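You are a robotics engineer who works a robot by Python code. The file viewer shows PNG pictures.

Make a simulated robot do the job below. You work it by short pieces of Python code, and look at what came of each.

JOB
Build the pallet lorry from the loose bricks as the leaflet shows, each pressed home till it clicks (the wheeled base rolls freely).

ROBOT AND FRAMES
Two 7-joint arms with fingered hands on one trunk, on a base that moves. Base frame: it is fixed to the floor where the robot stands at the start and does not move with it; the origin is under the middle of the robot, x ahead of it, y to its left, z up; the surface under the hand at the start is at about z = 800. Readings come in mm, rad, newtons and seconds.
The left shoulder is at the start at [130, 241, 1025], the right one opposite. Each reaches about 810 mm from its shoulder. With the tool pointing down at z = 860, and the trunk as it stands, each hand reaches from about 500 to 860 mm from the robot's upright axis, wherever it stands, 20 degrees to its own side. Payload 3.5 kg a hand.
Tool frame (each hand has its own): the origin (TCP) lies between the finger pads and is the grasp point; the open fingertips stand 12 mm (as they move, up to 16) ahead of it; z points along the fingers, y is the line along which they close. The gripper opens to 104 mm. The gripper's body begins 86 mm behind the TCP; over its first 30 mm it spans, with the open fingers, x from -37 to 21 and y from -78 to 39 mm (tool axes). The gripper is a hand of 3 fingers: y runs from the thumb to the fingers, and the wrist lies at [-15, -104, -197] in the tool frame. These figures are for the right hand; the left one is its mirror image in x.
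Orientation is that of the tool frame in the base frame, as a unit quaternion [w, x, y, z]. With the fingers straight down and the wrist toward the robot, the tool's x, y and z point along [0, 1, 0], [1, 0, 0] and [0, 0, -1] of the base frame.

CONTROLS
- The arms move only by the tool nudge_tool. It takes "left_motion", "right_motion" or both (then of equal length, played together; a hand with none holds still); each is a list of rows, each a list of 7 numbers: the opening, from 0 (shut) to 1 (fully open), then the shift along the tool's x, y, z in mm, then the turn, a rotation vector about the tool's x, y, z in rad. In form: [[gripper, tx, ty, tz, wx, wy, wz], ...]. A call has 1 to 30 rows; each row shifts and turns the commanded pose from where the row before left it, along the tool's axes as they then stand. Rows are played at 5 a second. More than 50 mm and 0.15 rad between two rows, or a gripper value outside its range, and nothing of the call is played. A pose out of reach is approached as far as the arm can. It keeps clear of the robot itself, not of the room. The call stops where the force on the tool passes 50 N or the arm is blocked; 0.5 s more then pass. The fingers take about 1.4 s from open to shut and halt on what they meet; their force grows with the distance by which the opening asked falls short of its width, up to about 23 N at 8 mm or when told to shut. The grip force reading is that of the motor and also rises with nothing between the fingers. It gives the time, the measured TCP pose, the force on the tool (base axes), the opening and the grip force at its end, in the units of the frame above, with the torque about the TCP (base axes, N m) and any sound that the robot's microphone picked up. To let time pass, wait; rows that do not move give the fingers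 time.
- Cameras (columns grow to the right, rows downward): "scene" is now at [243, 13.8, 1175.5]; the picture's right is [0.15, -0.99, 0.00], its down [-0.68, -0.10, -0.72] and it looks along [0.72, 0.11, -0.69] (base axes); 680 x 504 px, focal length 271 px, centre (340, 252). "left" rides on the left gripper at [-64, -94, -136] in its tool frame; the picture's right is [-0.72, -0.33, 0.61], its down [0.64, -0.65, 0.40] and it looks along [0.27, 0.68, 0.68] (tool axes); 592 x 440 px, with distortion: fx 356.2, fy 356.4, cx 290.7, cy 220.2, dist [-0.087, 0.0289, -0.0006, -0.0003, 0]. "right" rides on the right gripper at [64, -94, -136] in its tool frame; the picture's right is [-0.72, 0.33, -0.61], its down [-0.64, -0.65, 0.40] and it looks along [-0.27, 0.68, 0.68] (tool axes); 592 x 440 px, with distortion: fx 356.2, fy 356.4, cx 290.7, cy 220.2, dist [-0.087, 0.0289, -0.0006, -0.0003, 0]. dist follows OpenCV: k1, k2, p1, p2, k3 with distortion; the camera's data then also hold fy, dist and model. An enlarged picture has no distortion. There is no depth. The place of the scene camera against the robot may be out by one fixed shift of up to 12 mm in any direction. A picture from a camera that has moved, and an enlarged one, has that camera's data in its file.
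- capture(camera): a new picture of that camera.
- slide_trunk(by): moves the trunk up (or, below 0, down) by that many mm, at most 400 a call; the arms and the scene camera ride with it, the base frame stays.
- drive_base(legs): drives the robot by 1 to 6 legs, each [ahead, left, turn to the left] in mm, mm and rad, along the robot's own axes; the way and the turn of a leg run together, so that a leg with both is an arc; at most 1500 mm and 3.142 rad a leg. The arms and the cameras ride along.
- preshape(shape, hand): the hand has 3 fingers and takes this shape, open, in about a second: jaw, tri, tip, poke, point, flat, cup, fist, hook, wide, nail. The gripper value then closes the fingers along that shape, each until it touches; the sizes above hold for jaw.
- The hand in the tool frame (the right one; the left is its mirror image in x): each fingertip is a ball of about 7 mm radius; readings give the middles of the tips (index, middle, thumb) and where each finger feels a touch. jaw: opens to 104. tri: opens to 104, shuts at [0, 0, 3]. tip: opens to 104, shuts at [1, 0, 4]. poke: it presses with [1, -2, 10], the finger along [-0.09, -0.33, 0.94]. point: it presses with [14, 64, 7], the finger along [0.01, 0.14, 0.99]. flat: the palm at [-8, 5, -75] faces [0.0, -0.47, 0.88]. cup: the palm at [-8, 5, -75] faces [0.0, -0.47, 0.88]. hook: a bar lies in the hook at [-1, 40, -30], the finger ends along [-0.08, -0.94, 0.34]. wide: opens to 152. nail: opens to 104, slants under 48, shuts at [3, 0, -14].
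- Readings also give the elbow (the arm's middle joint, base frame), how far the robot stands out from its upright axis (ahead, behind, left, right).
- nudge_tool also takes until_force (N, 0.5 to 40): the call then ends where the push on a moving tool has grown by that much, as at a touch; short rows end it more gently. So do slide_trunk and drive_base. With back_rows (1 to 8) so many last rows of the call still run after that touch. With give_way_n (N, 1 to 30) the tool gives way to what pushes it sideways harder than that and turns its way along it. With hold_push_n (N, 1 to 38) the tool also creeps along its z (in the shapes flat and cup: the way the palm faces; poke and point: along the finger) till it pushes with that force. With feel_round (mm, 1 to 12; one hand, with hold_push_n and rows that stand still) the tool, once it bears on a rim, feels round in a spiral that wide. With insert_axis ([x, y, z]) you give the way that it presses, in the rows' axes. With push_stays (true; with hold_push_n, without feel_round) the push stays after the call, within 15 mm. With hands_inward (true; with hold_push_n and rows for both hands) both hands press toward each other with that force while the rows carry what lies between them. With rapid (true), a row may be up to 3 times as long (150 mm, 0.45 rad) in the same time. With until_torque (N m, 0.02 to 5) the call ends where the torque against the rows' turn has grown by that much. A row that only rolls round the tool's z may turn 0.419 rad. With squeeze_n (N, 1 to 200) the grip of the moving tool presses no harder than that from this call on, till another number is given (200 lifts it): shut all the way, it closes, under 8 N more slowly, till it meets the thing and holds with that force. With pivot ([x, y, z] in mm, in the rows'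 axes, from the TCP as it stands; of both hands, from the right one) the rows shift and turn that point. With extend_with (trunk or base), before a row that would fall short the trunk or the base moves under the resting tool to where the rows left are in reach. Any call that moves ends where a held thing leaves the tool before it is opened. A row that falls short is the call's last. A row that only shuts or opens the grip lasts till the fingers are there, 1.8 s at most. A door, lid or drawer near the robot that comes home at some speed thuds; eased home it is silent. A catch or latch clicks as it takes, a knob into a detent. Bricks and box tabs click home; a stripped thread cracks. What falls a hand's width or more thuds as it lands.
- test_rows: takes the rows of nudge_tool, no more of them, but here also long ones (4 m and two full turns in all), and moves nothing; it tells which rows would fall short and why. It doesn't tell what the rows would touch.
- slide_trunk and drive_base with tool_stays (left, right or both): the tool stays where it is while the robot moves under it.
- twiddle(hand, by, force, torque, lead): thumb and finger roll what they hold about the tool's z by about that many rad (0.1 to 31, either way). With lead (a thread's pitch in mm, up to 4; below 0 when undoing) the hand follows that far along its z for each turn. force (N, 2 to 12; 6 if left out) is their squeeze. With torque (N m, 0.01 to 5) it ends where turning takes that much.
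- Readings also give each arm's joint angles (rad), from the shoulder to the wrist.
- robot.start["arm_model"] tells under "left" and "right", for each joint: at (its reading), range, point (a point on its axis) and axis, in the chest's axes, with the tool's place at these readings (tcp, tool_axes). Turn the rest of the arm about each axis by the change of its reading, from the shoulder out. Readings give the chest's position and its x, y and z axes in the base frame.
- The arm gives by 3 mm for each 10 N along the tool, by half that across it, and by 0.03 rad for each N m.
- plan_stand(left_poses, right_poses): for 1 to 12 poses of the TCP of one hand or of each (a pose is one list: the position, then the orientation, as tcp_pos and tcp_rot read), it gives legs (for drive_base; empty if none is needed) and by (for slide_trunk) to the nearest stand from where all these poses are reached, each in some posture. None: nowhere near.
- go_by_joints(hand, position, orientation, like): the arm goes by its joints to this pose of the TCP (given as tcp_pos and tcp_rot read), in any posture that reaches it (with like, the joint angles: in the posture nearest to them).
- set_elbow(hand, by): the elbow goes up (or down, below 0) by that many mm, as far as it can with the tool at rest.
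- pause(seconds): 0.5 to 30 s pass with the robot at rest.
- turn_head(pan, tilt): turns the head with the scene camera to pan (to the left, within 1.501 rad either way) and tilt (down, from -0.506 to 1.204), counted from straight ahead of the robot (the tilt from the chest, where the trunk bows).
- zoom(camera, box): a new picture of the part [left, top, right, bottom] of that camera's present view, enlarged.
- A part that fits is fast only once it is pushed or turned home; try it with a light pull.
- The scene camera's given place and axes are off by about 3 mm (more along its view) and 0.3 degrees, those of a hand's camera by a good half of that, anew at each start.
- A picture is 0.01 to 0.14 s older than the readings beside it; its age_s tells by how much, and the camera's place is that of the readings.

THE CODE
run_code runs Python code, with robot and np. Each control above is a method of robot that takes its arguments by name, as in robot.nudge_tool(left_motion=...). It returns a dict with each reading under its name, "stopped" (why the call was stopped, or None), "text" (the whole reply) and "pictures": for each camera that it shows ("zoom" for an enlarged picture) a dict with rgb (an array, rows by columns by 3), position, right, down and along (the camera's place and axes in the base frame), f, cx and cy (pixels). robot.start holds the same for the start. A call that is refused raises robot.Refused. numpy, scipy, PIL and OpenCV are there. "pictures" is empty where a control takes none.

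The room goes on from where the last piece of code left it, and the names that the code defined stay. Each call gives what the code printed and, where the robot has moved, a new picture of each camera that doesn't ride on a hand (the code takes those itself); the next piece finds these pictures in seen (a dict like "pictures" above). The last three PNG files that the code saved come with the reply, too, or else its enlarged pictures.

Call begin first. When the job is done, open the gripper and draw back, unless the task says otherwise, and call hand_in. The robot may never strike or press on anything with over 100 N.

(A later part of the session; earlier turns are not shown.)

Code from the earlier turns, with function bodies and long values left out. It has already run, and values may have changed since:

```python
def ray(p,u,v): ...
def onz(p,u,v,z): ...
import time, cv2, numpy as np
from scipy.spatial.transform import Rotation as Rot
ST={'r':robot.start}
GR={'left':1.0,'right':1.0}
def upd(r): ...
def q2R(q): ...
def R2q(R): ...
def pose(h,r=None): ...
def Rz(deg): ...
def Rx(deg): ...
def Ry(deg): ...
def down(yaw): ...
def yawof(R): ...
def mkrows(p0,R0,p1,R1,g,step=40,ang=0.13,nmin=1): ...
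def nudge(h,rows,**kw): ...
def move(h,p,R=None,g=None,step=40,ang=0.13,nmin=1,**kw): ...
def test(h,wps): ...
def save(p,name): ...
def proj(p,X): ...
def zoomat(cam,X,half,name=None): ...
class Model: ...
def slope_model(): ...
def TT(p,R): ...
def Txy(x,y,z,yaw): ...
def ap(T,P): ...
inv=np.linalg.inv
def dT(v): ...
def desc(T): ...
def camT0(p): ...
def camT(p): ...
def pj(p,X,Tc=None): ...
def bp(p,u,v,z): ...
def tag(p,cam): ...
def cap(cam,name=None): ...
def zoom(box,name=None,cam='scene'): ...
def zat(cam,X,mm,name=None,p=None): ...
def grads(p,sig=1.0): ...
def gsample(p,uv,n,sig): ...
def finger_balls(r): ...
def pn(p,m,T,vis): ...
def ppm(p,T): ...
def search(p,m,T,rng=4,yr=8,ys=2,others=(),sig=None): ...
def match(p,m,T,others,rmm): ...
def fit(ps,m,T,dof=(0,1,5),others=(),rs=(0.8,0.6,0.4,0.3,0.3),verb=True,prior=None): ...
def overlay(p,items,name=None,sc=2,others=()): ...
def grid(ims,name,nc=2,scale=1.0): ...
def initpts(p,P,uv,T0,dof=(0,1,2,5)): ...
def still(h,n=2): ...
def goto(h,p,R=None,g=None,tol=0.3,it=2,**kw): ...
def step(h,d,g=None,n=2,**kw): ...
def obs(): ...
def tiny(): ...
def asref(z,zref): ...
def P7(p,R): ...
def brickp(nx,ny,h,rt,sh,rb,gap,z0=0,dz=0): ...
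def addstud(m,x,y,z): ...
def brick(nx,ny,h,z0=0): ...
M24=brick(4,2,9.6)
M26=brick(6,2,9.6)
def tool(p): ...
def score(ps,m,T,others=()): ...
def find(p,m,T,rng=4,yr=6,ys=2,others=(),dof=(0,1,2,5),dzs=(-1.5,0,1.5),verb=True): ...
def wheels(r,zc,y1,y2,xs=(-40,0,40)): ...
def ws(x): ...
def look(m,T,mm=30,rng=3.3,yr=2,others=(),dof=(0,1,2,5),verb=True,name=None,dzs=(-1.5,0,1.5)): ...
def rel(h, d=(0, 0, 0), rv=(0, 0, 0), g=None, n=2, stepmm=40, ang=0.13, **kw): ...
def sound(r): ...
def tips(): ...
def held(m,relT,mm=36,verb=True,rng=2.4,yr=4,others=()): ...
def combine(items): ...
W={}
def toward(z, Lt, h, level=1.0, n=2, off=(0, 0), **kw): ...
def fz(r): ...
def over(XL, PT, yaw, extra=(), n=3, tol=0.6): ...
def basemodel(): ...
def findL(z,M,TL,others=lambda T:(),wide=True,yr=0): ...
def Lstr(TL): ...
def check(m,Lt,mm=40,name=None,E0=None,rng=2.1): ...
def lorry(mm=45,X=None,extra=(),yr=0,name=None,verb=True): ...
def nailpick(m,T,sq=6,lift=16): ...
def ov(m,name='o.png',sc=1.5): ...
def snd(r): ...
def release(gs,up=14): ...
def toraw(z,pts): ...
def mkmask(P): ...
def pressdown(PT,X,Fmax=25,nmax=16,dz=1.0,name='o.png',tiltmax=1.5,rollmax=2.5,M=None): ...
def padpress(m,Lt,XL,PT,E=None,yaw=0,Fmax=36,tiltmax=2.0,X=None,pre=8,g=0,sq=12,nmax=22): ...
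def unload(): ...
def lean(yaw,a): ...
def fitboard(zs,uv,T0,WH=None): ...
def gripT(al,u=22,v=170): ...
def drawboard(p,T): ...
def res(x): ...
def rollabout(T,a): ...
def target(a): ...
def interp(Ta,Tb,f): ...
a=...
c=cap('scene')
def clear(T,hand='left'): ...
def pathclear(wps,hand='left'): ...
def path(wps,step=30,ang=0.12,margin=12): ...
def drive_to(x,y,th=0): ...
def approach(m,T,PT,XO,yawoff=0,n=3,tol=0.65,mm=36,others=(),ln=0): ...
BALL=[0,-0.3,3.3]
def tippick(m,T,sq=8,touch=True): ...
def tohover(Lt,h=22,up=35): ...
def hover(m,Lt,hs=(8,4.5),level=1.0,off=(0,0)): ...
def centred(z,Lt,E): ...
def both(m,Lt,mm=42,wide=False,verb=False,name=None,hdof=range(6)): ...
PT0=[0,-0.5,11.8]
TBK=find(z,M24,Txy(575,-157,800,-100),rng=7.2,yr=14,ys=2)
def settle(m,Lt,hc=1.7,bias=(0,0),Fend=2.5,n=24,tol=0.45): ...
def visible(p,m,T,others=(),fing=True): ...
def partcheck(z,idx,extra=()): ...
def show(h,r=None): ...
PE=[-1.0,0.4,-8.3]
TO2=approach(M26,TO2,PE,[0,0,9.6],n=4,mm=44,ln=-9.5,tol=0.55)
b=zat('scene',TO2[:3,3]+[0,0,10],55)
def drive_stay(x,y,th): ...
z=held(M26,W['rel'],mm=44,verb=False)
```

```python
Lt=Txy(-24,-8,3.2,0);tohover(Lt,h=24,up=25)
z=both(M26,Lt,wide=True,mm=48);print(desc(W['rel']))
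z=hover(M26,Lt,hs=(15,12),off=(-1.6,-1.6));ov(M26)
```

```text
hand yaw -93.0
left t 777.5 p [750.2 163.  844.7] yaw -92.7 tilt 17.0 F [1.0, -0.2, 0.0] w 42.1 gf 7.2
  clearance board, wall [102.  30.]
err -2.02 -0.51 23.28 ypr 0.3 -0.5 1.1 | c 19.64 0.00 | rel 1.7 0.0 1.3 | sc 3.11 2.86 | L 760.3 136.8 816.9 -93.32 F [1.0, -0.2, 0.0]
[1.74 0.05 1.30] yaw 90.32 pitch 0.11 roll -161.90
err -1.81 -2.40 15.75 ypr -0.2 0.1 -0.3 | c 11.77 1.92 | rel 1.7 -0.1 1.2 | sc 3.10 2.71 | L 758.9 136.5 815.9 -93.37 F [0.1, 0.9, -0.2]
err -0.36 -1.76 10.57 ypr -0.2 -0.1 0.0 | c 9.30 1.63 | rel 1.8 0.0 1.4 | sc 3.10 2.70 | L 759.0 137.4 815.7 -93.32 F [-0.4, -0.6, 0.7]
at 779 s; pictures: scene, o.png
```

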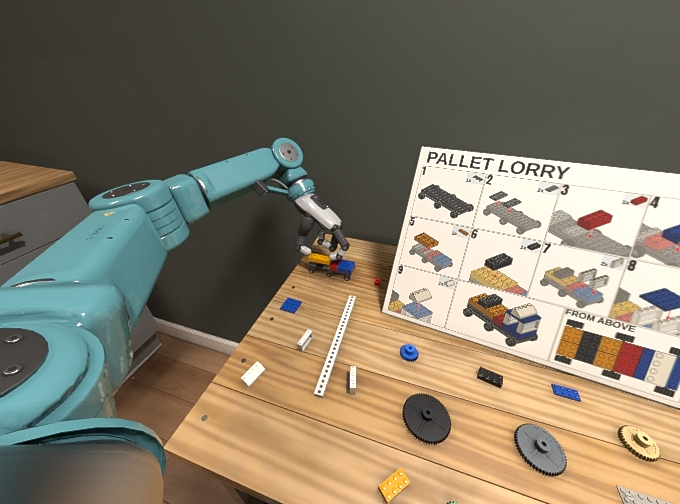

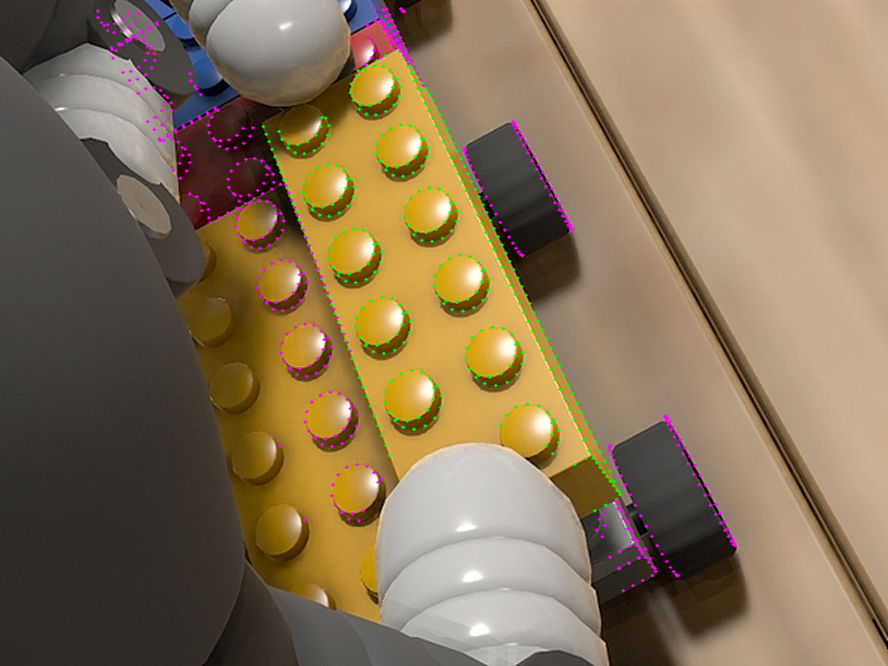

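```python
z=hover(M26,Lt,hs=(8,5),off=(-1.4,-1.2),level=0)
z=settle(M26,Lt,hc=1.7,bias=(-0.25,-0.25),Fend=2.5,n=14)
```

```text
err -1.92 -1.21 8.96 ypr -0.2 -0.2 0.2 | c 5.45 0.75 | rel 1.8 0.0 1.3 | sc 3.10 2.71 | L 758.8 137.6 815.5 -93.43 F [0.1, 0.2, -1.0]
err -0.97 -0.97 4.96 ypr -0.2 -0.2 0.3 | c 3.08 0.72 | rel 1.8 0.1 1.4 | sc 3.10 2.67 | L 759.0 137.8 815.7 -93.35 F [0.3, 0.1, 0.5]
err -1.13 -0.75 3.08 ypr -0.2 -0.0 0.2 | c 1.05 0.48 | rel 1.7 -0.1 1.2 | sc 3.09 2.64 | L 759.5 137.5 815.7 -93.31 F [0.4, -0.9, -0.3]
err -0.02 0.18 2.45 ypr 0.1 -0.3 0.1 | c 2.48 0.18 | rel 1.9 0.3 1.6 | sc 3.10 2.76 | L 759.2 137.5 815.5 -93.54 F [-0.1, 0.0, 0.3]
err 0.12 0.23 1.16 ypr 0.1 -0.3 0.2 | c 1.42 0.20 | rel 2.0 0.4 1.8 | sc 3.11 2.74 | L 758.7 137.3 816.2 -93.55 F [0.1, 0.3, -0.3]
err 0.36 0.06 0.96 ypr 0.0 -0.4 -0.3 | c 1.53 0.02 | rel 1.9 0.5 1.7 | sc 3.06 2.76 | L 758.8 137.3 816.1 -93.51 F [0.4, -0.3, 1.8]
err 0.39 0.06 0.86 ypr 0.1 -0.4 -0.4 | c 1.48 0.03 | rel 1.7 0.5 1.7 | sc 3.04 2.73 | L 759.9 137.3 816.6 -93.48 F [0.9, -0.6, 4.3]
at 785 s; pictures: scene, o.png
```

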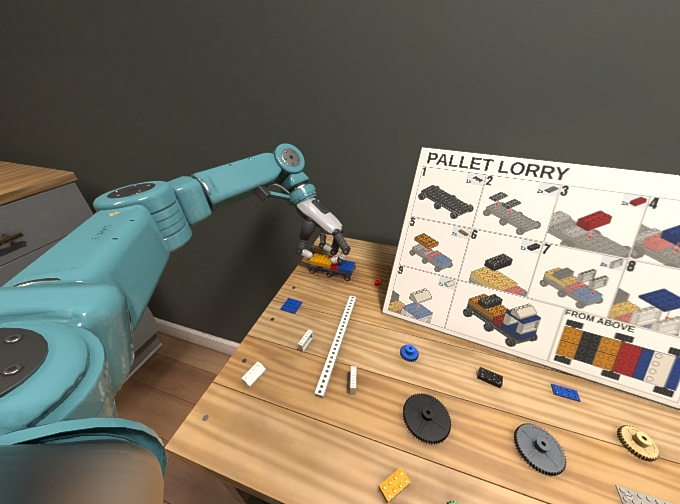

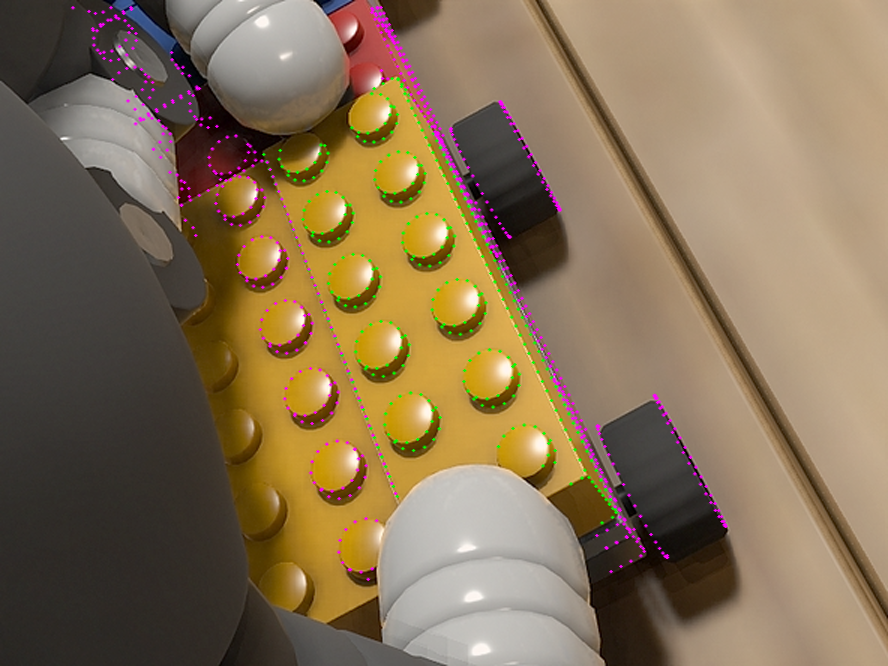

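```python
rel('left',[0,0,1],n=1)
release([0.42,0.44,0.45,0.45],up=14)
rel('left',[0,0,30])
path([(pose('left')[0]+[0,0,5],down(-93.5))],ang=0.1)
upd(robot.preshape(shape='tip',hand='left'));GR['left']=1.0
nudge('left',[[0.3,0,0,0,0,0,0]]*2)
rel('left',[6,4,-14])
z=check(M26,Lt,mm=42)
if centred(z,Lt,z['E'])[1]<0.3 and centred(z,Lt,z['E'])[0]<1.65:
    r=padpress(M26,Lt,[-25,-6.5,3.2+1.4+11.3],PT0,E=Txy(0,0,1.4,0),g=0.025,X=[-18,0,6],yaw=-90,Fmax=36)
    if W['clicked'] and r['left_ft_force'][2]<34: r=pressdown(PT0,[-18,0,6],Fmax=35,nmax=8,dz=2.0)
```

```text
left t 788.1 p [752.5 161.1 837.6] yaw -93.4 tilt 18.0 F [0.1, 0.4, 1.5] w 46.8 gf 0.1
left t 790.9 p [751.8 161.3 871.3] yaw -93.3 tilt 0.1 F [-0.3, 0.5, 0.5] w 46.8 gf 0.1
  clearance board, wall [101.  33.]
on lorry [-0.12 0.01 1.49] yaw 0.04 pitch 0.19 roll -0.22 | z if centred 1.36 (miss 0.07) | sc 3.00 2.85 | L 758.8 138.1 815.4 -92.58
[[-1.7, 4.5, 2.3], [8.5, -3.8, -55.1], [-0.7, -7.4, 1.1]]
over: off [-2.205 -2.705 -5.103]
over: off [-1.076 -0.7   -5.896]
over: off [-0.244  0.583  0.29 ]
0 F [0.1 0.  1.6] pt [-24.4  -6.1  16.1] L 759.5 139.3 yaw -92.5 tilt 0.2 0.3 sc 2.87 []
1 F [0.3 0.  3.1] pt [-25.3  -6.   15.5] L 759.7 138.5 yaw -92.6 tilt 0.2 0.4 sc 2.86 []
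2 F [0.1 0.7 7.6] pt [-24.5  -6.   15.5] L 759.3 137.9 yaw -92.5 tilt 0.3 0.4 sc 2.86 []
3 F [-0.2 -0.3 10.8] pt [-24.4  -6.2  15.4] L 759.2 139.0 yaw -92.5 tilt 0.4 0.3 sc 2.85 []
4 F [-0.2 -0.4 13.1] pt [-25.5  -6.   14.4] L 759.8 136.6 yaw -92.5 tilt 0.4 0.4 sc 2.86 []
5 F [-0.3  0.2 14.8] pt [-26.8  -5.8  14.3] L 759.0 135.3 yaw -92.5 tilt 0.4 0.3 sc 2.83 []
6 F [-0.8 -0.1 19. ] pt [-26.3  -6.2  14.2] L 759.0 135.4 yaw -92.5 tilt 0.4 0.3 sc 2.84 ['heard: click']
[[-0.6, 8.7, 4.5], [8.7, -4.3, -46.8], [0.6, -8.3, 2.8]]
0 F [-1.1  0.  22.9] pt [-24.5  -6.2  14.4] L 758.8 138.1 yaw -92.5 tilt 0.3 0.4 sc 2.89 []
1 F [-0.6 -0.3 27.3] pt [-25.8  -6.8  14.2] L 758.0 136.2 yaw -92.5 tilt 0.2 0.4 sc 2.89 []
2 F [-0.6  0.  28.4] pt [-25.6  -6.1  13.7] L 758.5 135.1 yaw -92.6 tilt 0.2 0.5 sc 2.90 ['heard: pop']
3 F [ 0.  -1.2 31.7] pt [-26.9  -5.9  14. ] L 758.4 134.8 yaw -92.6 tilt 0.2 0.5 sc 2.91 ['heard: click']
[[-0.3, 9.8, 3.8], [8.7, -4.3, -46.8], [-0.4, -7.6, 3.2]]
at 815 s; pictures: scene, o.png
```

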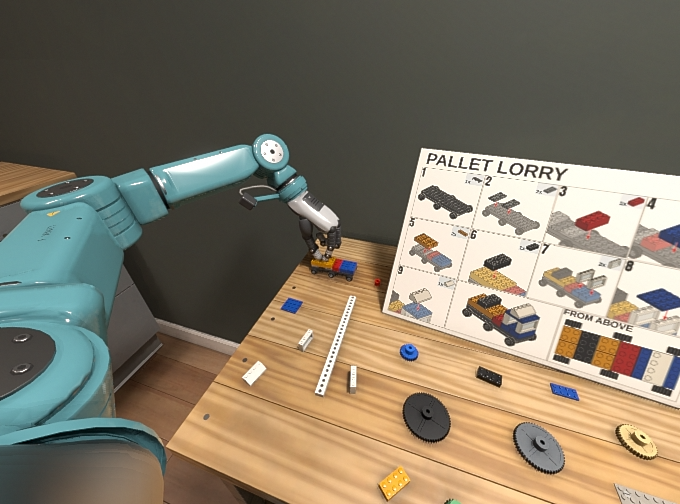

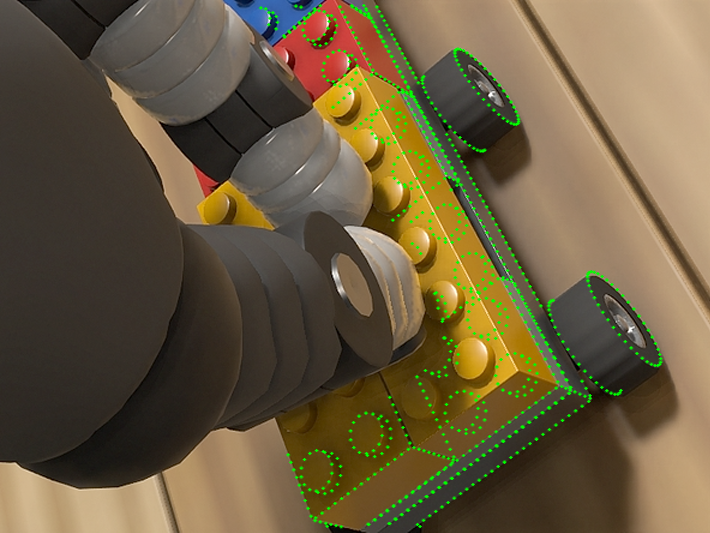

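```python
r=pressdown(PT0,[-18,0,6],Fmax=37,nmax=4,dz=2.0)
unload()
r=rel('left',[8,8,6],g=0.40,n=4)
z=check(M26,Lt,name='o.png',mm=36)
for i in (1,2,3,6): partcheck(z,i,[(M26,Lt)])
b=zat('scene',ap(W['TL'],[-10,0,5]),50,'s.png')
```

```text
0 F [ 0.   0.3 36.1] pt [-23.8  -6.1  13.3] L 759.4 135.9 yaw -92.5 tilt 0.3 0.4 sc 2.91 ['heard: pop, click']
[[-1.4, 7.6, 3.6], [8.7, -4.3, -46.8], [0.4, -9.4, 1.8]]
['heard: pop']
left t 821.6 p [754.6 161.4 866.8] yaw -92.7 tilt 0.0 F [0.1, 0.4, 0.0] w 3.4 gf 0.1
on lorry [0.17 0.10 -0.06] yaw 0.02 pitch -1.00 roll 0.20 | z if centred 0.26 (miss 0.00) | sc 3.06 2.89 | L 759.8 140.2 817.0 -92.60
part 1 [-0.40 0.68 0.98] yaw 0.26 pitch 1.94 roll 0.99 c -0.45 0.09 n 57
part 2 [-3.68 9.52 13.59] yaw 2.19 pitch 3.47 roll 7.12 c -1.15 1.35 n 311
part 3 [-0.02 0.10 0.09] yaw -0.07 pitch 0.07 roll 0.12 c -0.04 0.03 n 230
part 6 [-0.66 -0.43 -0.99] yaw -0.12 pitch 0.34 roll -0.38 c 0.23 0.03 n 264
at 823 s; pictures: scene, o.png, s.png
```

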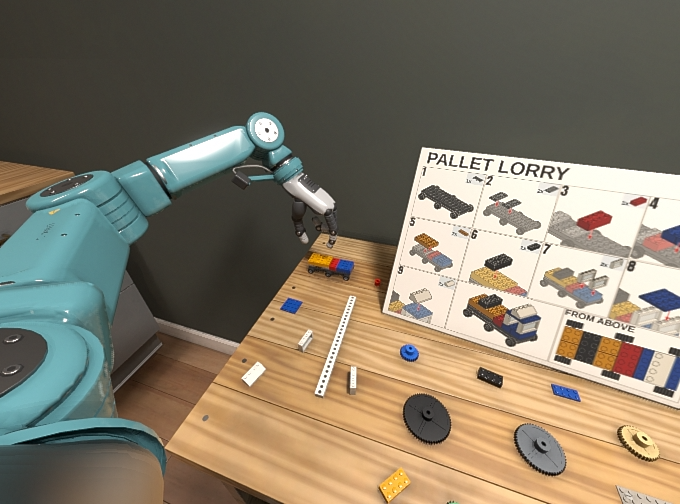

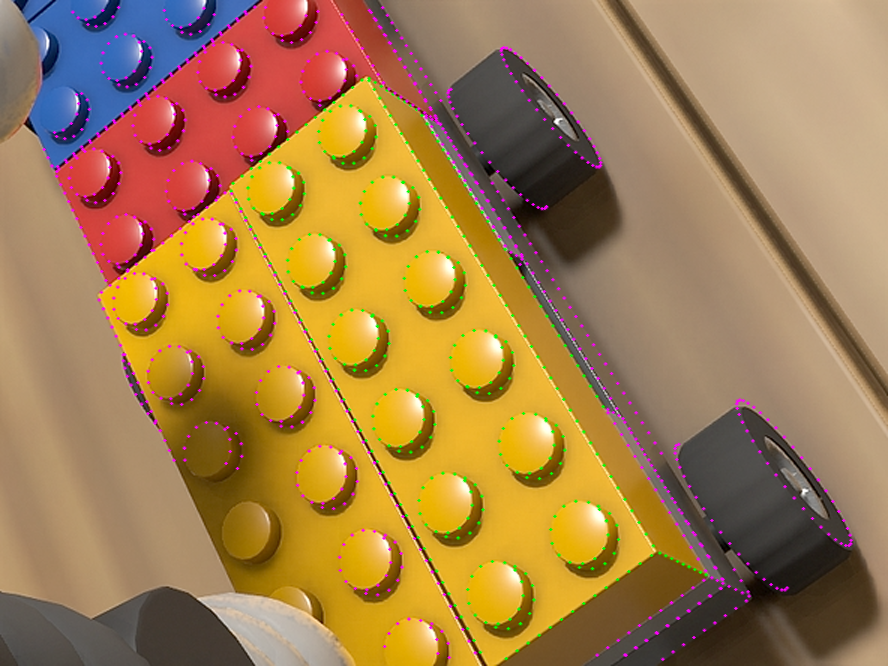

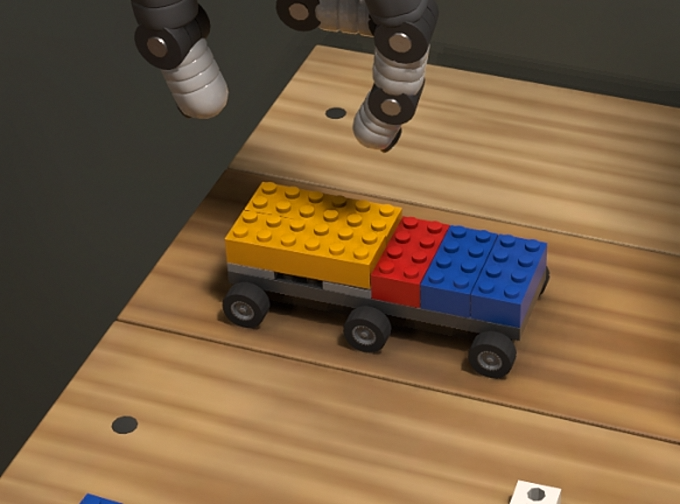

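```python
E=z['E'].copy()
nudge('left',[[0.03,0,0,0,0,0,0]]*4,squeeze_n=12)
r=padpress(M26,Lt,[-12,-6.5,3.2+0.5+11.3],PT0,E=Txy(0,0,0.3,0),g=0.03,X=[-18,0,6],yaw=-90,Fmax=32)
if W['clicked'] and r['left_ft_force'][2]<28: r=pressdown(PT0,[-18,0,6],Fmax=30,nmax=8,dz=2.0)
unload()
r=rel('left',[8,20,6],g=0.40,n=4)
z=check(M26,Lt,name='o.png',mm=38)
for i in (3,6): partcheck(z,i,[(M26,Lt)])
```

```text
[[-0.9, 9.4, 4.2], [8.7, -4.3, -46.8], [0.5, -10.6, 3.1]]
over: off [ -7.942 -18.74  -22.043]
over: off [ 0.059  0.784 -5.058]
over: off [-0.012  0.865 -0.296]
over: off [-0.757 -0.403 -0.285]
0 F [-0.1  0.1 -1.5] pt [-12.1  -6.5  15.5] L 759.4 140.7 yaw -92.6 tilt 0.0 0.4 sc 2.84 []
1 F [0.1 0.3 2.3] pt [-11.5  -6.4  14.1] L 758.7 140.3 yaw -92.6 tilt 0.2 0.3 sc 2.85 []
2 F [-0.2  0.5  4.3] pt [-11.8  -6.5  13.6] L 760.1 140.4 yaw -92.6 tilt 0.2 0.3 sc 2.86 []
3 F [-0.2 -0.4  7.3] pt [-12.   -6.5  13.3] L 759.3 140.3 yaw -92.6 tilt 0.2 0.4 sc 2.86 ['heard: pop']
4 F [-1.2  0.9 10.7] pt [-12.2  -6.5  13.2] L 759.3 139.7 yaw -92.5 tilt 0.3 0.3 sc 2.82 []
5 F [-1.5 -0.1 14.5] pt [-12.3  -6.6  13. ] L 759.3 139.6 yaw -92.5 tilt 0.3 0.3 sc 2.83 []
6 F [ 1.7  0.3 17.8] pt [-12.7  -5.9  12.9] L 760.6 138.6 yaw -92.6 tilt 0.3 0.3 sc 2.85 ['heard: click, click']
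[[-2.4, 10.1, 3.9], [8.3, -1.8, -58.3], [-1.0, -7.9, 3.8]]
0 F [ 0.7 -0.1 21.4] pt [-12.4  -6.7  12.9] L 758.7 139.2 yaw -92.6 tilt 0.3 0.1 sc 2.84 []
1 F [-0.7 -0.4 25.2] pt [-12.5  -6.7  12.8] L 758.7 138.4 yaw -92.7 tilt 0.2 0.1 sc 2.87 []
2 F [ 0.4  0.6 28.3] pt [-12.6  -6.7  12.6] L 759.3 139.6 yaw -92.6 tilt 0.4 0.1 sc 2.88 []
3 F [-0.5 -0.6 30.2] pt [-12.6  -6.7  12.6] L 759.2 139.6 yaw -92.5 tilt 0.4 0.1 sc 2.86 []
[[-0.6, 10.7, 4.4], [8.3, -1.8, -58.3], [0.8, -7.7, 2.0]]
left t 846.4 p [754.1 151.9 862.4] yaw -92.7 tilt 0.1 F [-0.1, -0.7, -0.6] w 4.5 gf 3.2
stud shift [1.49 1.51 1.49 1.51 1.43]
on lorry [-0.27 -2.15 5.37] yaw -3.20 pitch 1.74 roll 4.58 | z if centred 2.84 (miss 1.70) | sc 1.82 1.41 | L 755.9 157.7 813.9 -92.00
part 3 [-0.23 0.35 0.75] yaw -1.39 pitch 1.25 roll -0.64 c 0.14 0.05 n 259
part 6 [1.88 0.10 3.26] yaw 0.62 pitch -2.31 roll -5.66 c 0.61 1.09 n 207
at 848 s; pictures: scene, o.png
```

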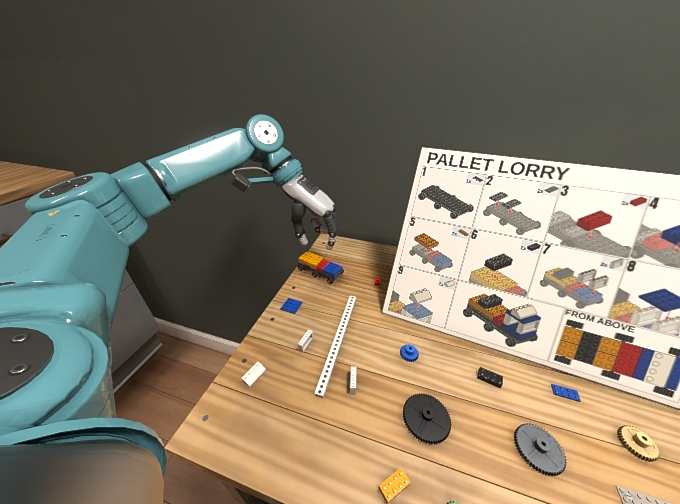

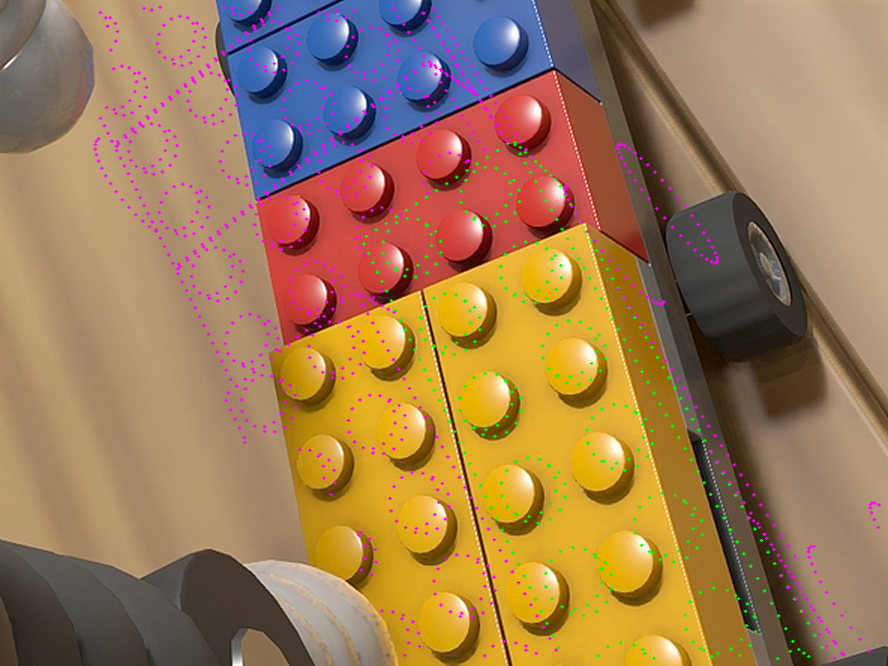

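```python
print(snd(r))
M=combine(W['parts']+[(M26,Lt)])
k=1.5
TL=initpts(z,[[12,-12,11.26],[12,12,11.26],[-20,-12,14.46],[-4,12,14.46]],np.array([[520,120],[291,220],[601,460],[305,373]])/k,Txy(755,158,815.7,-104))
z=zat('left',ap(TL,[0,0,8]),60);TL=findL(z,M,TL,yr=2);W['TL']=TL;print(Lstr(TL),score(z,M,TL))
print('wheels',np.round(ap(TL,[[-40,20,-15],[-40,-20,-15],[40,20,-15],[40,-20,-15]])))
overlay(z,[(M,TL)],'o.png',sc=1.5)
z=check(M26,Lt,mm=38)
for i in (3,6): partcheck(z,i,[(M26,Lt)])
```

```text
[]
init [750.42 162.45 814.59] yaw -108.51 pitch 0.00 roll 0.00 0.8221206797320235
L 750.4 162.6 815.4 -108.63 3.0091592254722874
wheels [[782. 194. 800.]
 [744. 207. 800.]
 [757. 118. 800.]
 [719. 131. 800.]]
on lorry [0.06 0.12 -0.26] yaw -0.09 pitch -0.16 roll 0.35 | z if centred 0.01 (miss 0.03) | sc 3.05 2.94 | L 750.5 162.5 815.2 -108.67
part 3 [0.15 0.02 -0.19] yaw -0.23 pitch -0.24 roll 0.22 c -0.06 0.13 n 148
part 6 [-0.13 -0.26 -0.31] yaw -0.14 pitch 0.11 roll -0.45 c 0.19 0.03 n 318
at 848 s; pictures: o.png
```

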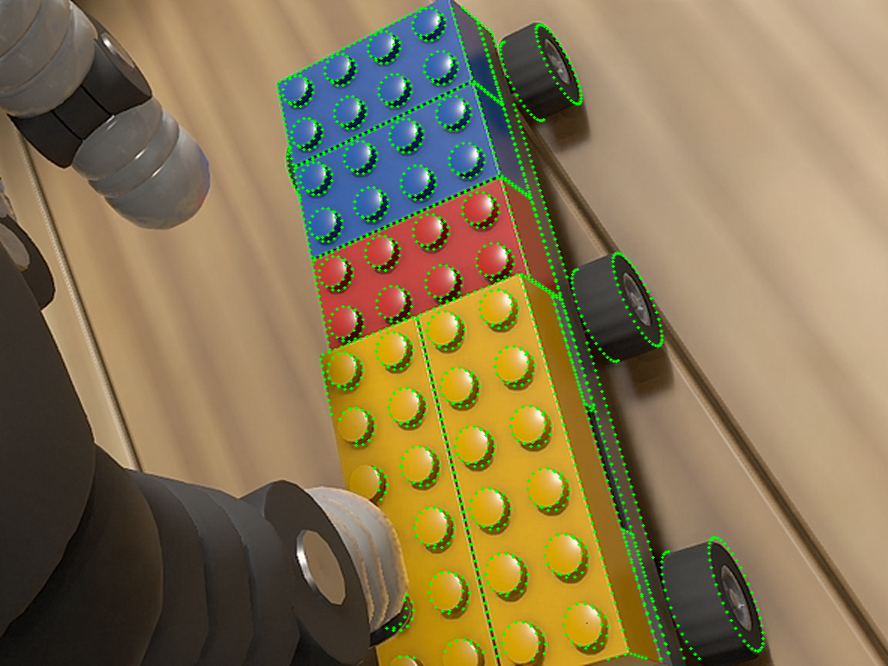

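```python
W['parts'].append((M26,Lt));W['ML']=combine(W['parts'])
SOUNDS=[]
def upd(r):
    if 'left_tcp_pos' in r: ST['r']=r
    for l in r['text'].split('\n'):
        if l.startswith('heard'): SOUNDS.append((r.get('t'),l));print('   >>',r.get('t'),l)
    return r
def snd(r): return [x for x in sound(r) if 'joints allow' not in x and not x.startswith('heard')]
XG=[18,0,6.0]
nudge('left',[[0.44,0,0,0,0,0,0]]*2)
pg=ap(W['TL'],[18,0,45]);path([(pg+[0,0,8],down(-60)),(pg,down(-18.6))],ang=0.1)
over([18,0,24],BALL,0,n=2)
over(XG,BALL,0,n=2);show('left')
r=nudge('left',[[0,0,0,0,0,0,0]]*4,squeeze_n=8);show('left')
z=lorry(X=[10,0,5],mm=50)
Tt=tool(z);Tn=Txy(757,128,W['TL'][2,3],-93)@inv(W['TL'])@Tt
r=rel('left',W['TL'][:3,0]*20,stepmm=2,n=1,until_force=5);show('left')
d=Tn[:3,3]-Tt[:3,3]-W['TL'][:3,0]*20
r=rel('left',d,Rot.from_matrix(Tn[:3,:3]@Tt[:3,:3].T).as_rotvec(),stepmm=1.5,n=3);show('left')
W['TL']=Txy(757,128,815.7,-93)
z=lorry(X=[10,0,5],mm=50,yr=6,name='o.png')
```

```text
left t 852.7 p [744.  147.3 859.9] yaw -18.6 tilt 0.1 F [-0.6, 0.2, 0.4] w 43.5 gf 0.1
  clearance board, wall [94. 86.]
over: off [  1.126  -1.667 -17.546]
over: off [-0.969 -0.042  0.493]
over: off [  0.964   0.487 -18.222]
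over: off [ 0.359 -0.708  0.414]
left t 856.0 p [745.6 145.6 826. ] yaw -18.7 tilt 0.1 F [0.0, -0.2, 0.0] w 43.5 gf 0.1
left t 858.0 p [745.6 145.5 825.8] yaw -18.7 tilt 0.1 F [0.7, -0.4, -0.9] w 23.9 gf 7.7
L 751.7 162.3 817.1 -107.73 sc 2.80
left t 860.8 p [739.1 125.  825.6] yaw -18.7 tilt 0.2 F [-0.3, -0.5, 0.2] w 23.9 gf 7.8
left t 864.9 p [756.3 110.7 826.5] yaw -4.1 tilt 0.2 F [-0.1, 0.5, 0.0] w 23.9 gf 8.1
L 757.3 129.6 816.5 -94.56 sc 2.83
at 865 s; pictures: scene, o.png
```

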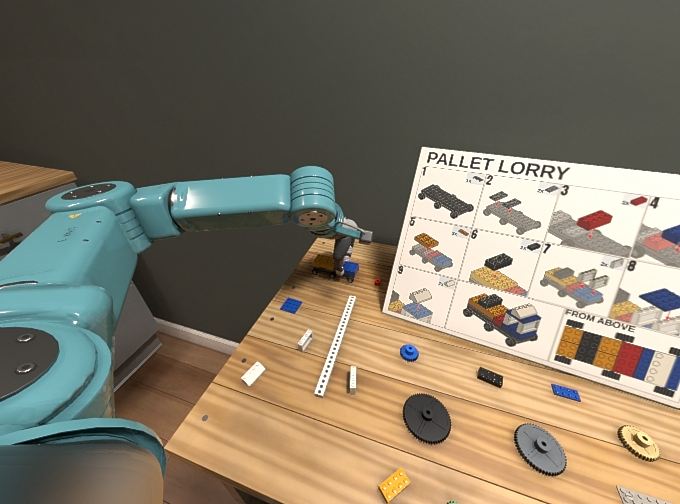

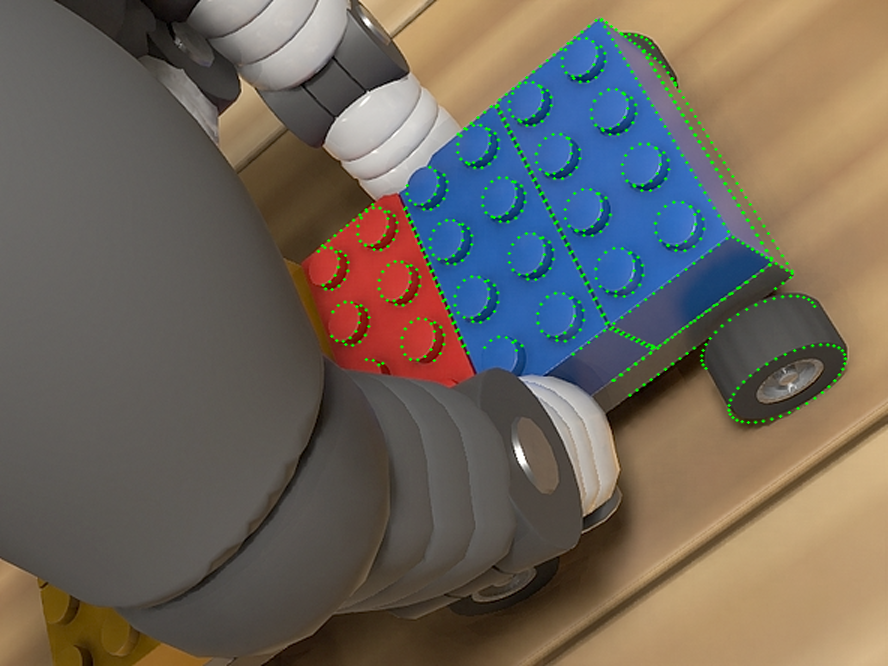

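```python
lib21=r'''
def unload(PT=None,X=None):
    for i in range(6):
        F=ST['r']['left_ft_force'][2]
        if F<5: break
        r=rel('left',[0,0,max((F-3)/1.6,1.5)],stepmm=2.5,n=3)
    r=ST['r'];print('eased',r['left_ft_force'],r['left_grip_width'],r['left_grip_force'])
    if r['left_grip_force']>0.8 and GR['left']>0:
        g=(r['left_grip_width']+1.5)/104;r=nudge('left',[[g,0,0,0,0,0,0]]*3);print('freed',r['left_grip_width'],r['left_grip_force'])
    M=W.get('MU') or W['ML'];X=[0,0,5] if X is None else X
    for d in (4,3,3):
        r=rel('left',[0,0,d],stepmm=1,n=2)
        z=zat('left',ap(W['TL'],X),50);oc=W['occ'](W['TL'])
        T=find(z,M,W['TL'],rng=3.3,yr=0,ys=1,dof=range(6),verb=False,others=oc);e=Rot.from_matrix(T[:3,:3]).as_euler('ZYX',degrees=True)
        print('  lift',r['left_ft_force'][2],'gf',r['left_grip_force'],desc(T),'sc %.2f'%score(z,M,T,oc))
        if r['left_ft_force'][2]<1.5 and (T[2,3]>818.3 or max(abs(e[1:]))>2 or score(z,M,T,oc)<2.2):
            overlay(z,[(M,T)],'o.png',sc=1.2);raise Exception('lorry follows the fingers?')
    r=rel('left',[0,0,8],stepmm=3);show('left')
'''
open('lib21.py','w').write(lib21); exec(lib21)
release([0.28,0.34,0.40,0.42],up=30)
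nudge('left',[[0.04,0,0,0,0,0,0]]*4,squeeze_n=12)
W['occ']=lambda T:[]
over([-38,0,14.5+9],PT0,0,n=1);over([-38,0,14.5+2.5],PT0,0,n=3)
r=pressdown(PT0,[-25,0,6],Fmax=33,nmax=20,dz=2.0,tiltmax=2)
```

```text
left t 873.4 p [754.9 109.8 854.7] yaw -4.3 tilt 0.2 F [-0.8, -0.9, -0.9] w 39.4 gf 0.0
over: off [ 3.814 56.101 -4.459]
over: off [-0.353 -0.654 -7.224]
over: off [ 1.226 -0.069 -0.271]
over: off [0.021 0.796 0.77 ]
0 F [0.2 0.4 1.3] pt [-38.6   0.6  15.4] L 756.3 128.4 yaw -94.4 tilt 0.3 0.0 sc 2.90 []
1 F [-1.1 -0.2  2.9] pt [-38.6   1.   15.1] L 756.3 128.4 yaw -94.4 tilt 0.3 0.0 sc 2.89 []
2 F [0.1 0.1 6.1] pt [-39.    1.4  15.1] L 756.5 127.2 yaw -94.4 tilt 0.2 -0.0 sc 2.91 []
3 F [-0.2  0.2  9.8] pt [-38.7   1.6  14.9] L 756.7 127.7 yaw -94.4 tilt 0.2 -0.0 sc 2.89 []
4 F [-0.3  0.9 11. ] pt [-38.7   1.9  14.8] L 756.7 128.3 yaw -94.2 tilt 0.3 -0.0 sc 2.88 []
5 F [-1.3  0.  16.7] pt [-38.6   1.2  14.9] L 757.6 128.7 yaw -94.4 tilt 0.3 0.1 sc 2.91 []
6 F [-0.3 -0.6 19. ] pt [-38.9   1.3  14.8] L 756.7 128.2 yaw -94.4 tilt 0.3 0.1 sc 2.89 []
7 F [ 1.4 -0.4 21.4] pt [-39.3   2.2  14.8] L 756.2 126.6 yaw -94.3 tilt 0.2 0.0 sc 2.89 []
8 F [-0.7  0.  27.7] pt [-39.2   2.3  14.9] L 756.1 126.7 yaw -94.3 tilt 0.2 0.0 sc 2.89 []
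9 F [-3.   0.2 30.2] pt [-38.3   1.1  14.9] L 757.5 127.4 yaw -94.3 tilt 0.3 0.2 sc 2.88 []
10 F [-3.3  0.3 32.4] pt [-38.9   1.6  14.7] L 757.0 126.6 yaw -94.4 tilt 0.2 0.1 sc 2.88 []
11 F [-3.3 -0.1 36.3] pt [-38.8   1.1  15.1] L 757.6 126.0 yaw -94.4 tilt 0.1 0.0 sc 2.88 []
[[-1.5, 9.8, 5.4], [9.5, -4.5, -46.3], [-0.1, -9.1, 3.6]]
at 894 s; pictures: scene, o.png
```

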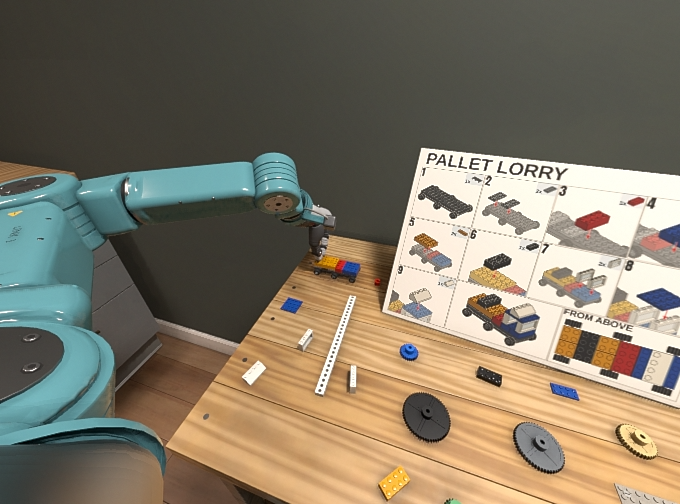

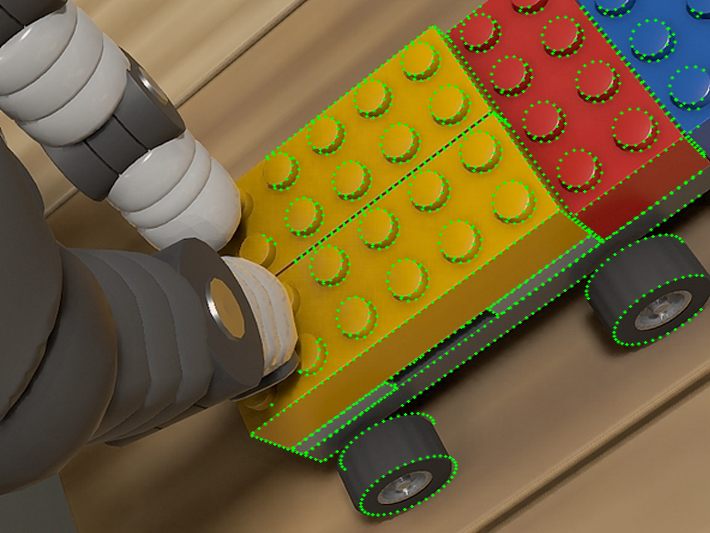

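```python
unload(X=[-25,0,6])
nudge('left',[[0.04,0,0,0,0,0,0]]*2)
over([-11,0,14.5+6],PT0,0,n=1);over([-11,0,14.5+2.5],PT0,0,n=3)
r=pressdown(PT0,[-5,0,6],Fmax=30,nmax=20,dz=2.5,tiltmax=2)
unload(X=[-5,0,6])
r=rel('left',[0,-6,12],g=0.42,n=4)
z=lorry(X=[-15,0,8],mm=50)
for i in (3,4,6,7): partcheck(z,i)
overlay(z,[(W['ML'],W['TL'])],'o.png',sc=1.2);
```

```text
eased [-1.3, -0.5, 2.0] 4.3 0.1
  lift 0.8 gf 0.1 [757.04 127.59 814.67] yaw -94.52 pitch 0.22 roll 0.14 sc 2.88
  lift 1.2 gf 0.1 [756.67 126.80 816.39] yaw -94.50 pitch 0.20 roll 0.01 sc 2.87
  lift 0.2 gf 0.2 [757.19 127.52 815.05] yaw -94.41 pitch 0.35 roll -0.05 sc 2.87
left t 900.9 p [760.6 167.8 859.1] yaw -4.3 tilt 0.3 F [0.5, 0.1, -0.4] w 4.7 gf 0.1
over: off [ -3.457 -29.437 -10.801]
over: off [ 1.064  0.08  -3.204]
over: off [ 0.11  -0.198 -0.146]
over: off [ 0.074 -0.036 -0.204]
0 F [-0.1 -0.1  0. ] pt [-10.    0.2  15.2] L 756.2 127.2 yaw -94.6 tilt 0.2 -0.1 sc 2.89 []
1 F [0.1 0.6 4.3] pt [-10.    0.3  14.7] L 756.4 127.0 yaw -94.6 tilt 0.1 -0.1 sc 2.89 []
2 F [-1.1  0.   7.1] pt [-9.7  0.4 14.7] L 756.4 127.1 yaw -94.6 tilt 0.2 -0.1 sc 2.90 []
3 F [-3.1 -0.1 13.4] pt [-9.6 -0.3 14.5] L 756.0 126.3 yaw -94.4 tilt 0.2 -0.1 sc 2.90 []
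4 F [-4.3  0.  16.2] pt [-9.5 -0.2 14.2] L 757.1 127.3 yaw -94.7 tilt 0.2 -0.0 sc 2.89 []
5 F [-5.7  0.9 20.9] pt [-9.5 -0.4 14.4] L 757.1 127.2 yaw -94.7 tilt 0.2 -0.0 sc 2.89 []
6 F [-2.8  0.5 23.6] pt [-9.6  0.5 14.4] L 756.4 126.8 yaw -94.6 tilt 0.2 -0.0 sc 2.89 []
7 F [-4.6  1.  29.7] pt [-9.7 -0.1 14.4] L 756.5 125.3 yaw -94.6 tilt 0.1 -0.0 sc 2.89 []
8 F [-5.3  0.2 35.5] pt [-9.6 -0.4 14.2] L 756.5 125.0 yaw -94.6 tilt 0.2 -0.0 sc 2.89 []
[[-0.5, 9.5, 4.1], [9.5, -4.5, -46.3], [-0.4, -10.4, 2.5]]
eased [1.1, 0.7, 0.0] 5.3 0.1
  lift -0.2 gf 0.1 [755.99 127.34 815.43] yaw -94.57 pitch 0.27 roll -0.01 sc 2.88
  lift 0.7 gf 0.1 [756.14 126.23 815.55] yaw -94.58 pitch 0.30 roll -0.02 sc 2.87
  lift 0.0 gf 0.0 [756.69 127.56 815.27] yaw -94.52 pitch 0.24 roll -0.03 sc 2.86
left t 920.3 p [758.2 136.2 861.6] yaw -4.8 tilt 0.2 F [-0.3, -0.1, -0.6] w 4.5 gf 0.1
L 755.6 127.5 814.0 -94.56 sc 2.88
part 3 [0.34 0.16 -0.58] yaw -0.11 pitch -0.31 roll -0.03 c 0.11 0.02 n 292
part 4 [0.61 0.31 -1.03] yaw -0.00 pitch -0.63 roll 0.42 c 0.32 0.07 n 285
part 6 [0.29 0.04 -0.14] yaw 0.46 pitch -0.80 roll 0.92 c 0.09 0.25 n 141
part 7 [-0.05 0.13 -0.05] yaw 0.03 pitch 0.18 roll 0.34 c 0.15 0.05 n 146
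at 921 s; pictures: scene, o.png
```

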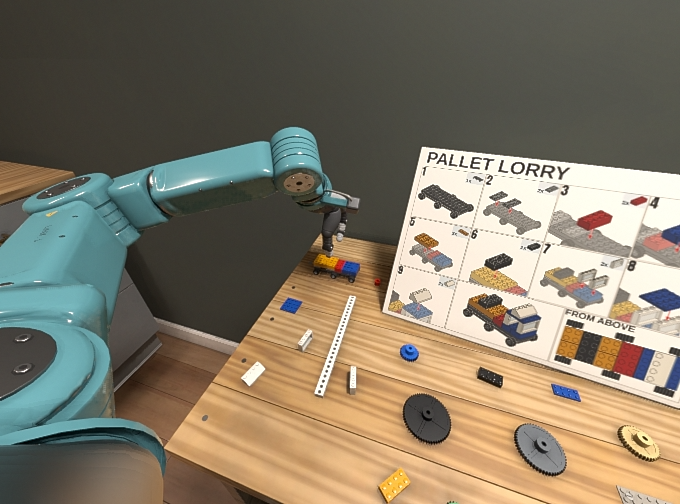

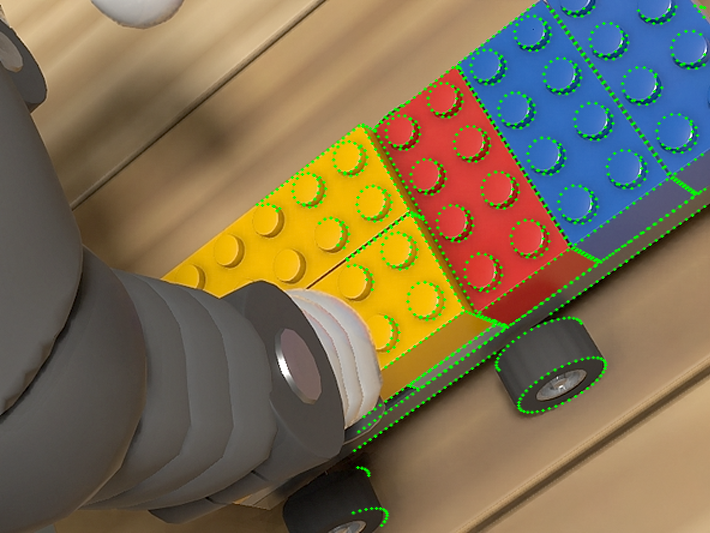

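```python
rel('left',[-20,10,30])
Rl=down(-15)@Rx(-35);print(Rl[:,2],Rl@[-64,-94,-136],Rl@[15,-104,-197])
path([([690,200,885],Rl)],ang=0.1)
z=lorry(X=[0,0,5],mm=55);a=zat('left',ap(W['TL'],[-24,-16,3]),28);b=zat('left',ap(W['TL'],[24,-16,3]),28)
path([([560,150,890],down(-75))],ang=0.1)
c=zat('left',[568,128,810],30)
path([([520,60,890],down(-75))],ang=0.1)
d=zat('left',[521,40,810],30)
grid([a,b,c,d],'o.png');zw1=c;zw2=d
```

```text
[ 0.554 -0.148 -0.819] [-166.289  -21.701   57.488] [-187.551   65.783  101.721]
Traceback (most recent call last):
  File "code109", line 4, in <module>
    path([([690,200,885],Rl)],ang=0.1)
    ~~~~^^^^^^^^^^^^^^^^^^^^^^^^^^^^^^
Exception: left hand would fall short: row 1 (row 1: joint 4 at its end (1 is at the shoulder); short by 33.0 mm and 0.262 rad; the last pose is in reach with the trunk moved by 100.0 mm; with extend_with the robot looks for a place from which the rows are in reach)
at 922 s; pictures: scene
```

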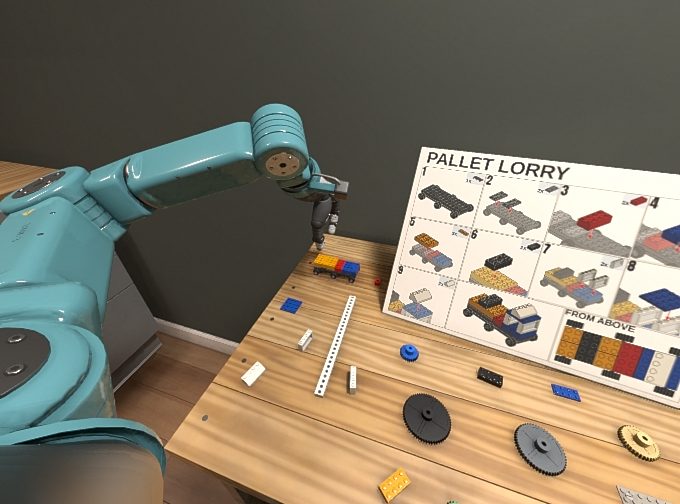

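```python
path([([580,150,890],down(-80))],ang=0.1)
c=zat('left',[568,128,810],28)
path([([535,50,890],down(-80))],ang=0.1)
d=zat('left',[521,40,810],28)
zw1=c;zw2=d
path([([560,-100,895],down(-100)),([568,-150,865],down(-104))],ang=0.1)
z=look(M24,TBK,mm=36,rng=4.2);TBK=z['T']
grid([c,d,overlay(z,[(M24,TBK)],sc=1)],'o.png')
```

```text
left t 926.2 p [578.5 148.9 890. ] yaw -79.9 tilt 0.3 F [0.0, -0.7, -0.8] w 41.9 gf 0.1
  clearance board, wall [109. 131.]
Traceback (most recent call last):
  File "code110", line 4, in <module>
    path([([535,50,890],down(-80))],ang=0.1)
    ~~~~^^^^^^^^^^^^^^^^^^^^^^^^^^^^^^^^^^^^
Exception: left hand would fall short: row 1 (row 1: joint 4 at its end (1 is at the shoulder); short by 24.0 mm and 0.0 rad; the last pose is in reach with the trunk moved by 50.0 mm; with extend_with the robot looks for a place from which the rows are in reach)
at 926 s; pictures: scene, 2008_zoom.png
```

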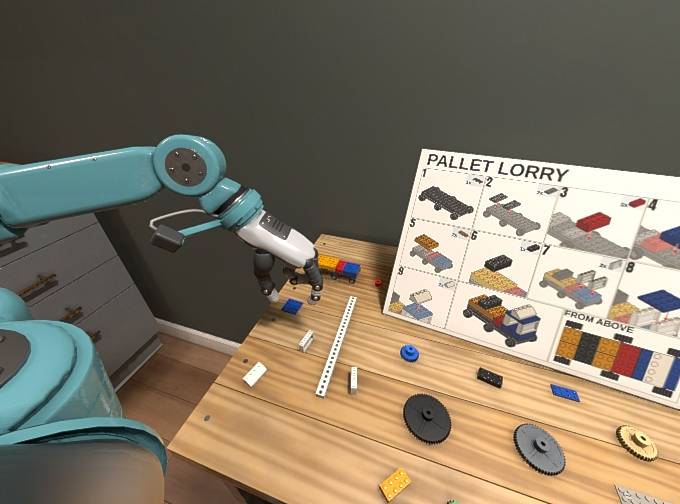

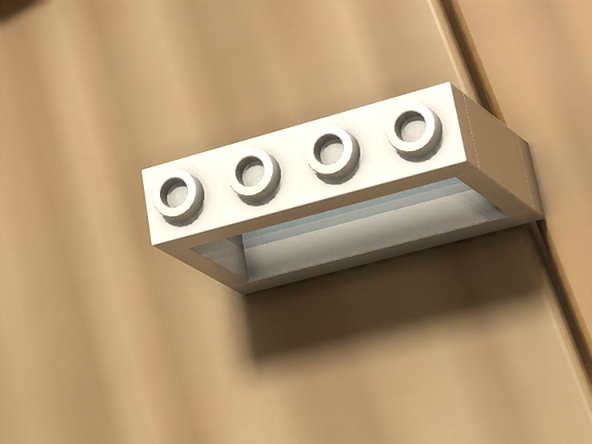

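```python
zw1=c
path([([590,30,900],down(-85)),([570,-100,895],down(-100)),([568,-150,865],down(-104))],ang=0.1)
z=look(M24,TBK,mm=36,rng=4.2);TBK=z['T']
TBK=approach(M24,TBK,BALL,[0,0,8.4+17],n=1)
TBK=approach(M24,TBK,BALL,[0,0,8.4+4],n=3)
z=tippick(M24,TBK)
```

```text
left t 930.6 p [ 566.9 -148.7  865.8] yaw -104.0 tilt 0.1 F [-0.6, -0.1, -0.1] w 41.9 gf 0.0
  clearance board, wall [ 75. 232.]
[574.74 -155.32 800.36] yaw -104.74 pitch 0.00 roll 0.00 n 240/253 med 0.036
approach: off [  9.4  -8.6 -36.9] rot 0.6 [574.75 -155.33 800.34] yaw -104.73  sc 2.82
approach: off [ -1.8  -1.7 -13.6] rot 0.0 [574.69 -155.64 799.82] yaw -104.70  sc 2.84
approach: off [0.5 0.4 0.3] rot 0.0 [574.33 -155.56 798.67] yaw -104.67  sc 2.84
STOPPED stopped in row 6 (left hand): the force on the tool changed by as much as was asked; the commanded pose now lies on the row's line, as far along as the tool got
left t 936.5 p [ 576.  -158.1  812.4] yaw -104.6 tilt 0.1 F [0.5, 0.0, 2.1] w 30.5 gf 7.8
gripped [0.02 -0.42 11.29] yaw 90.62 pitch -0.93 roll -179.77 [[-0.5, 20.3, 2.5], [9.5, -2.5, -57.2], [0.0, -21.3, 3.8]]
left t 937.4 p [ 577.  -158.4  824.5] yaw -104.6 tilt 0.1 F [0.7, 0.0, -0.5] w 30.6 gf 8.0
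lifted [0.21 0.05 11.87] yaw 90.50 pitch -0.71 roll -179.90 sc 2.67
at 937 s; pictures: scene, o.png
```

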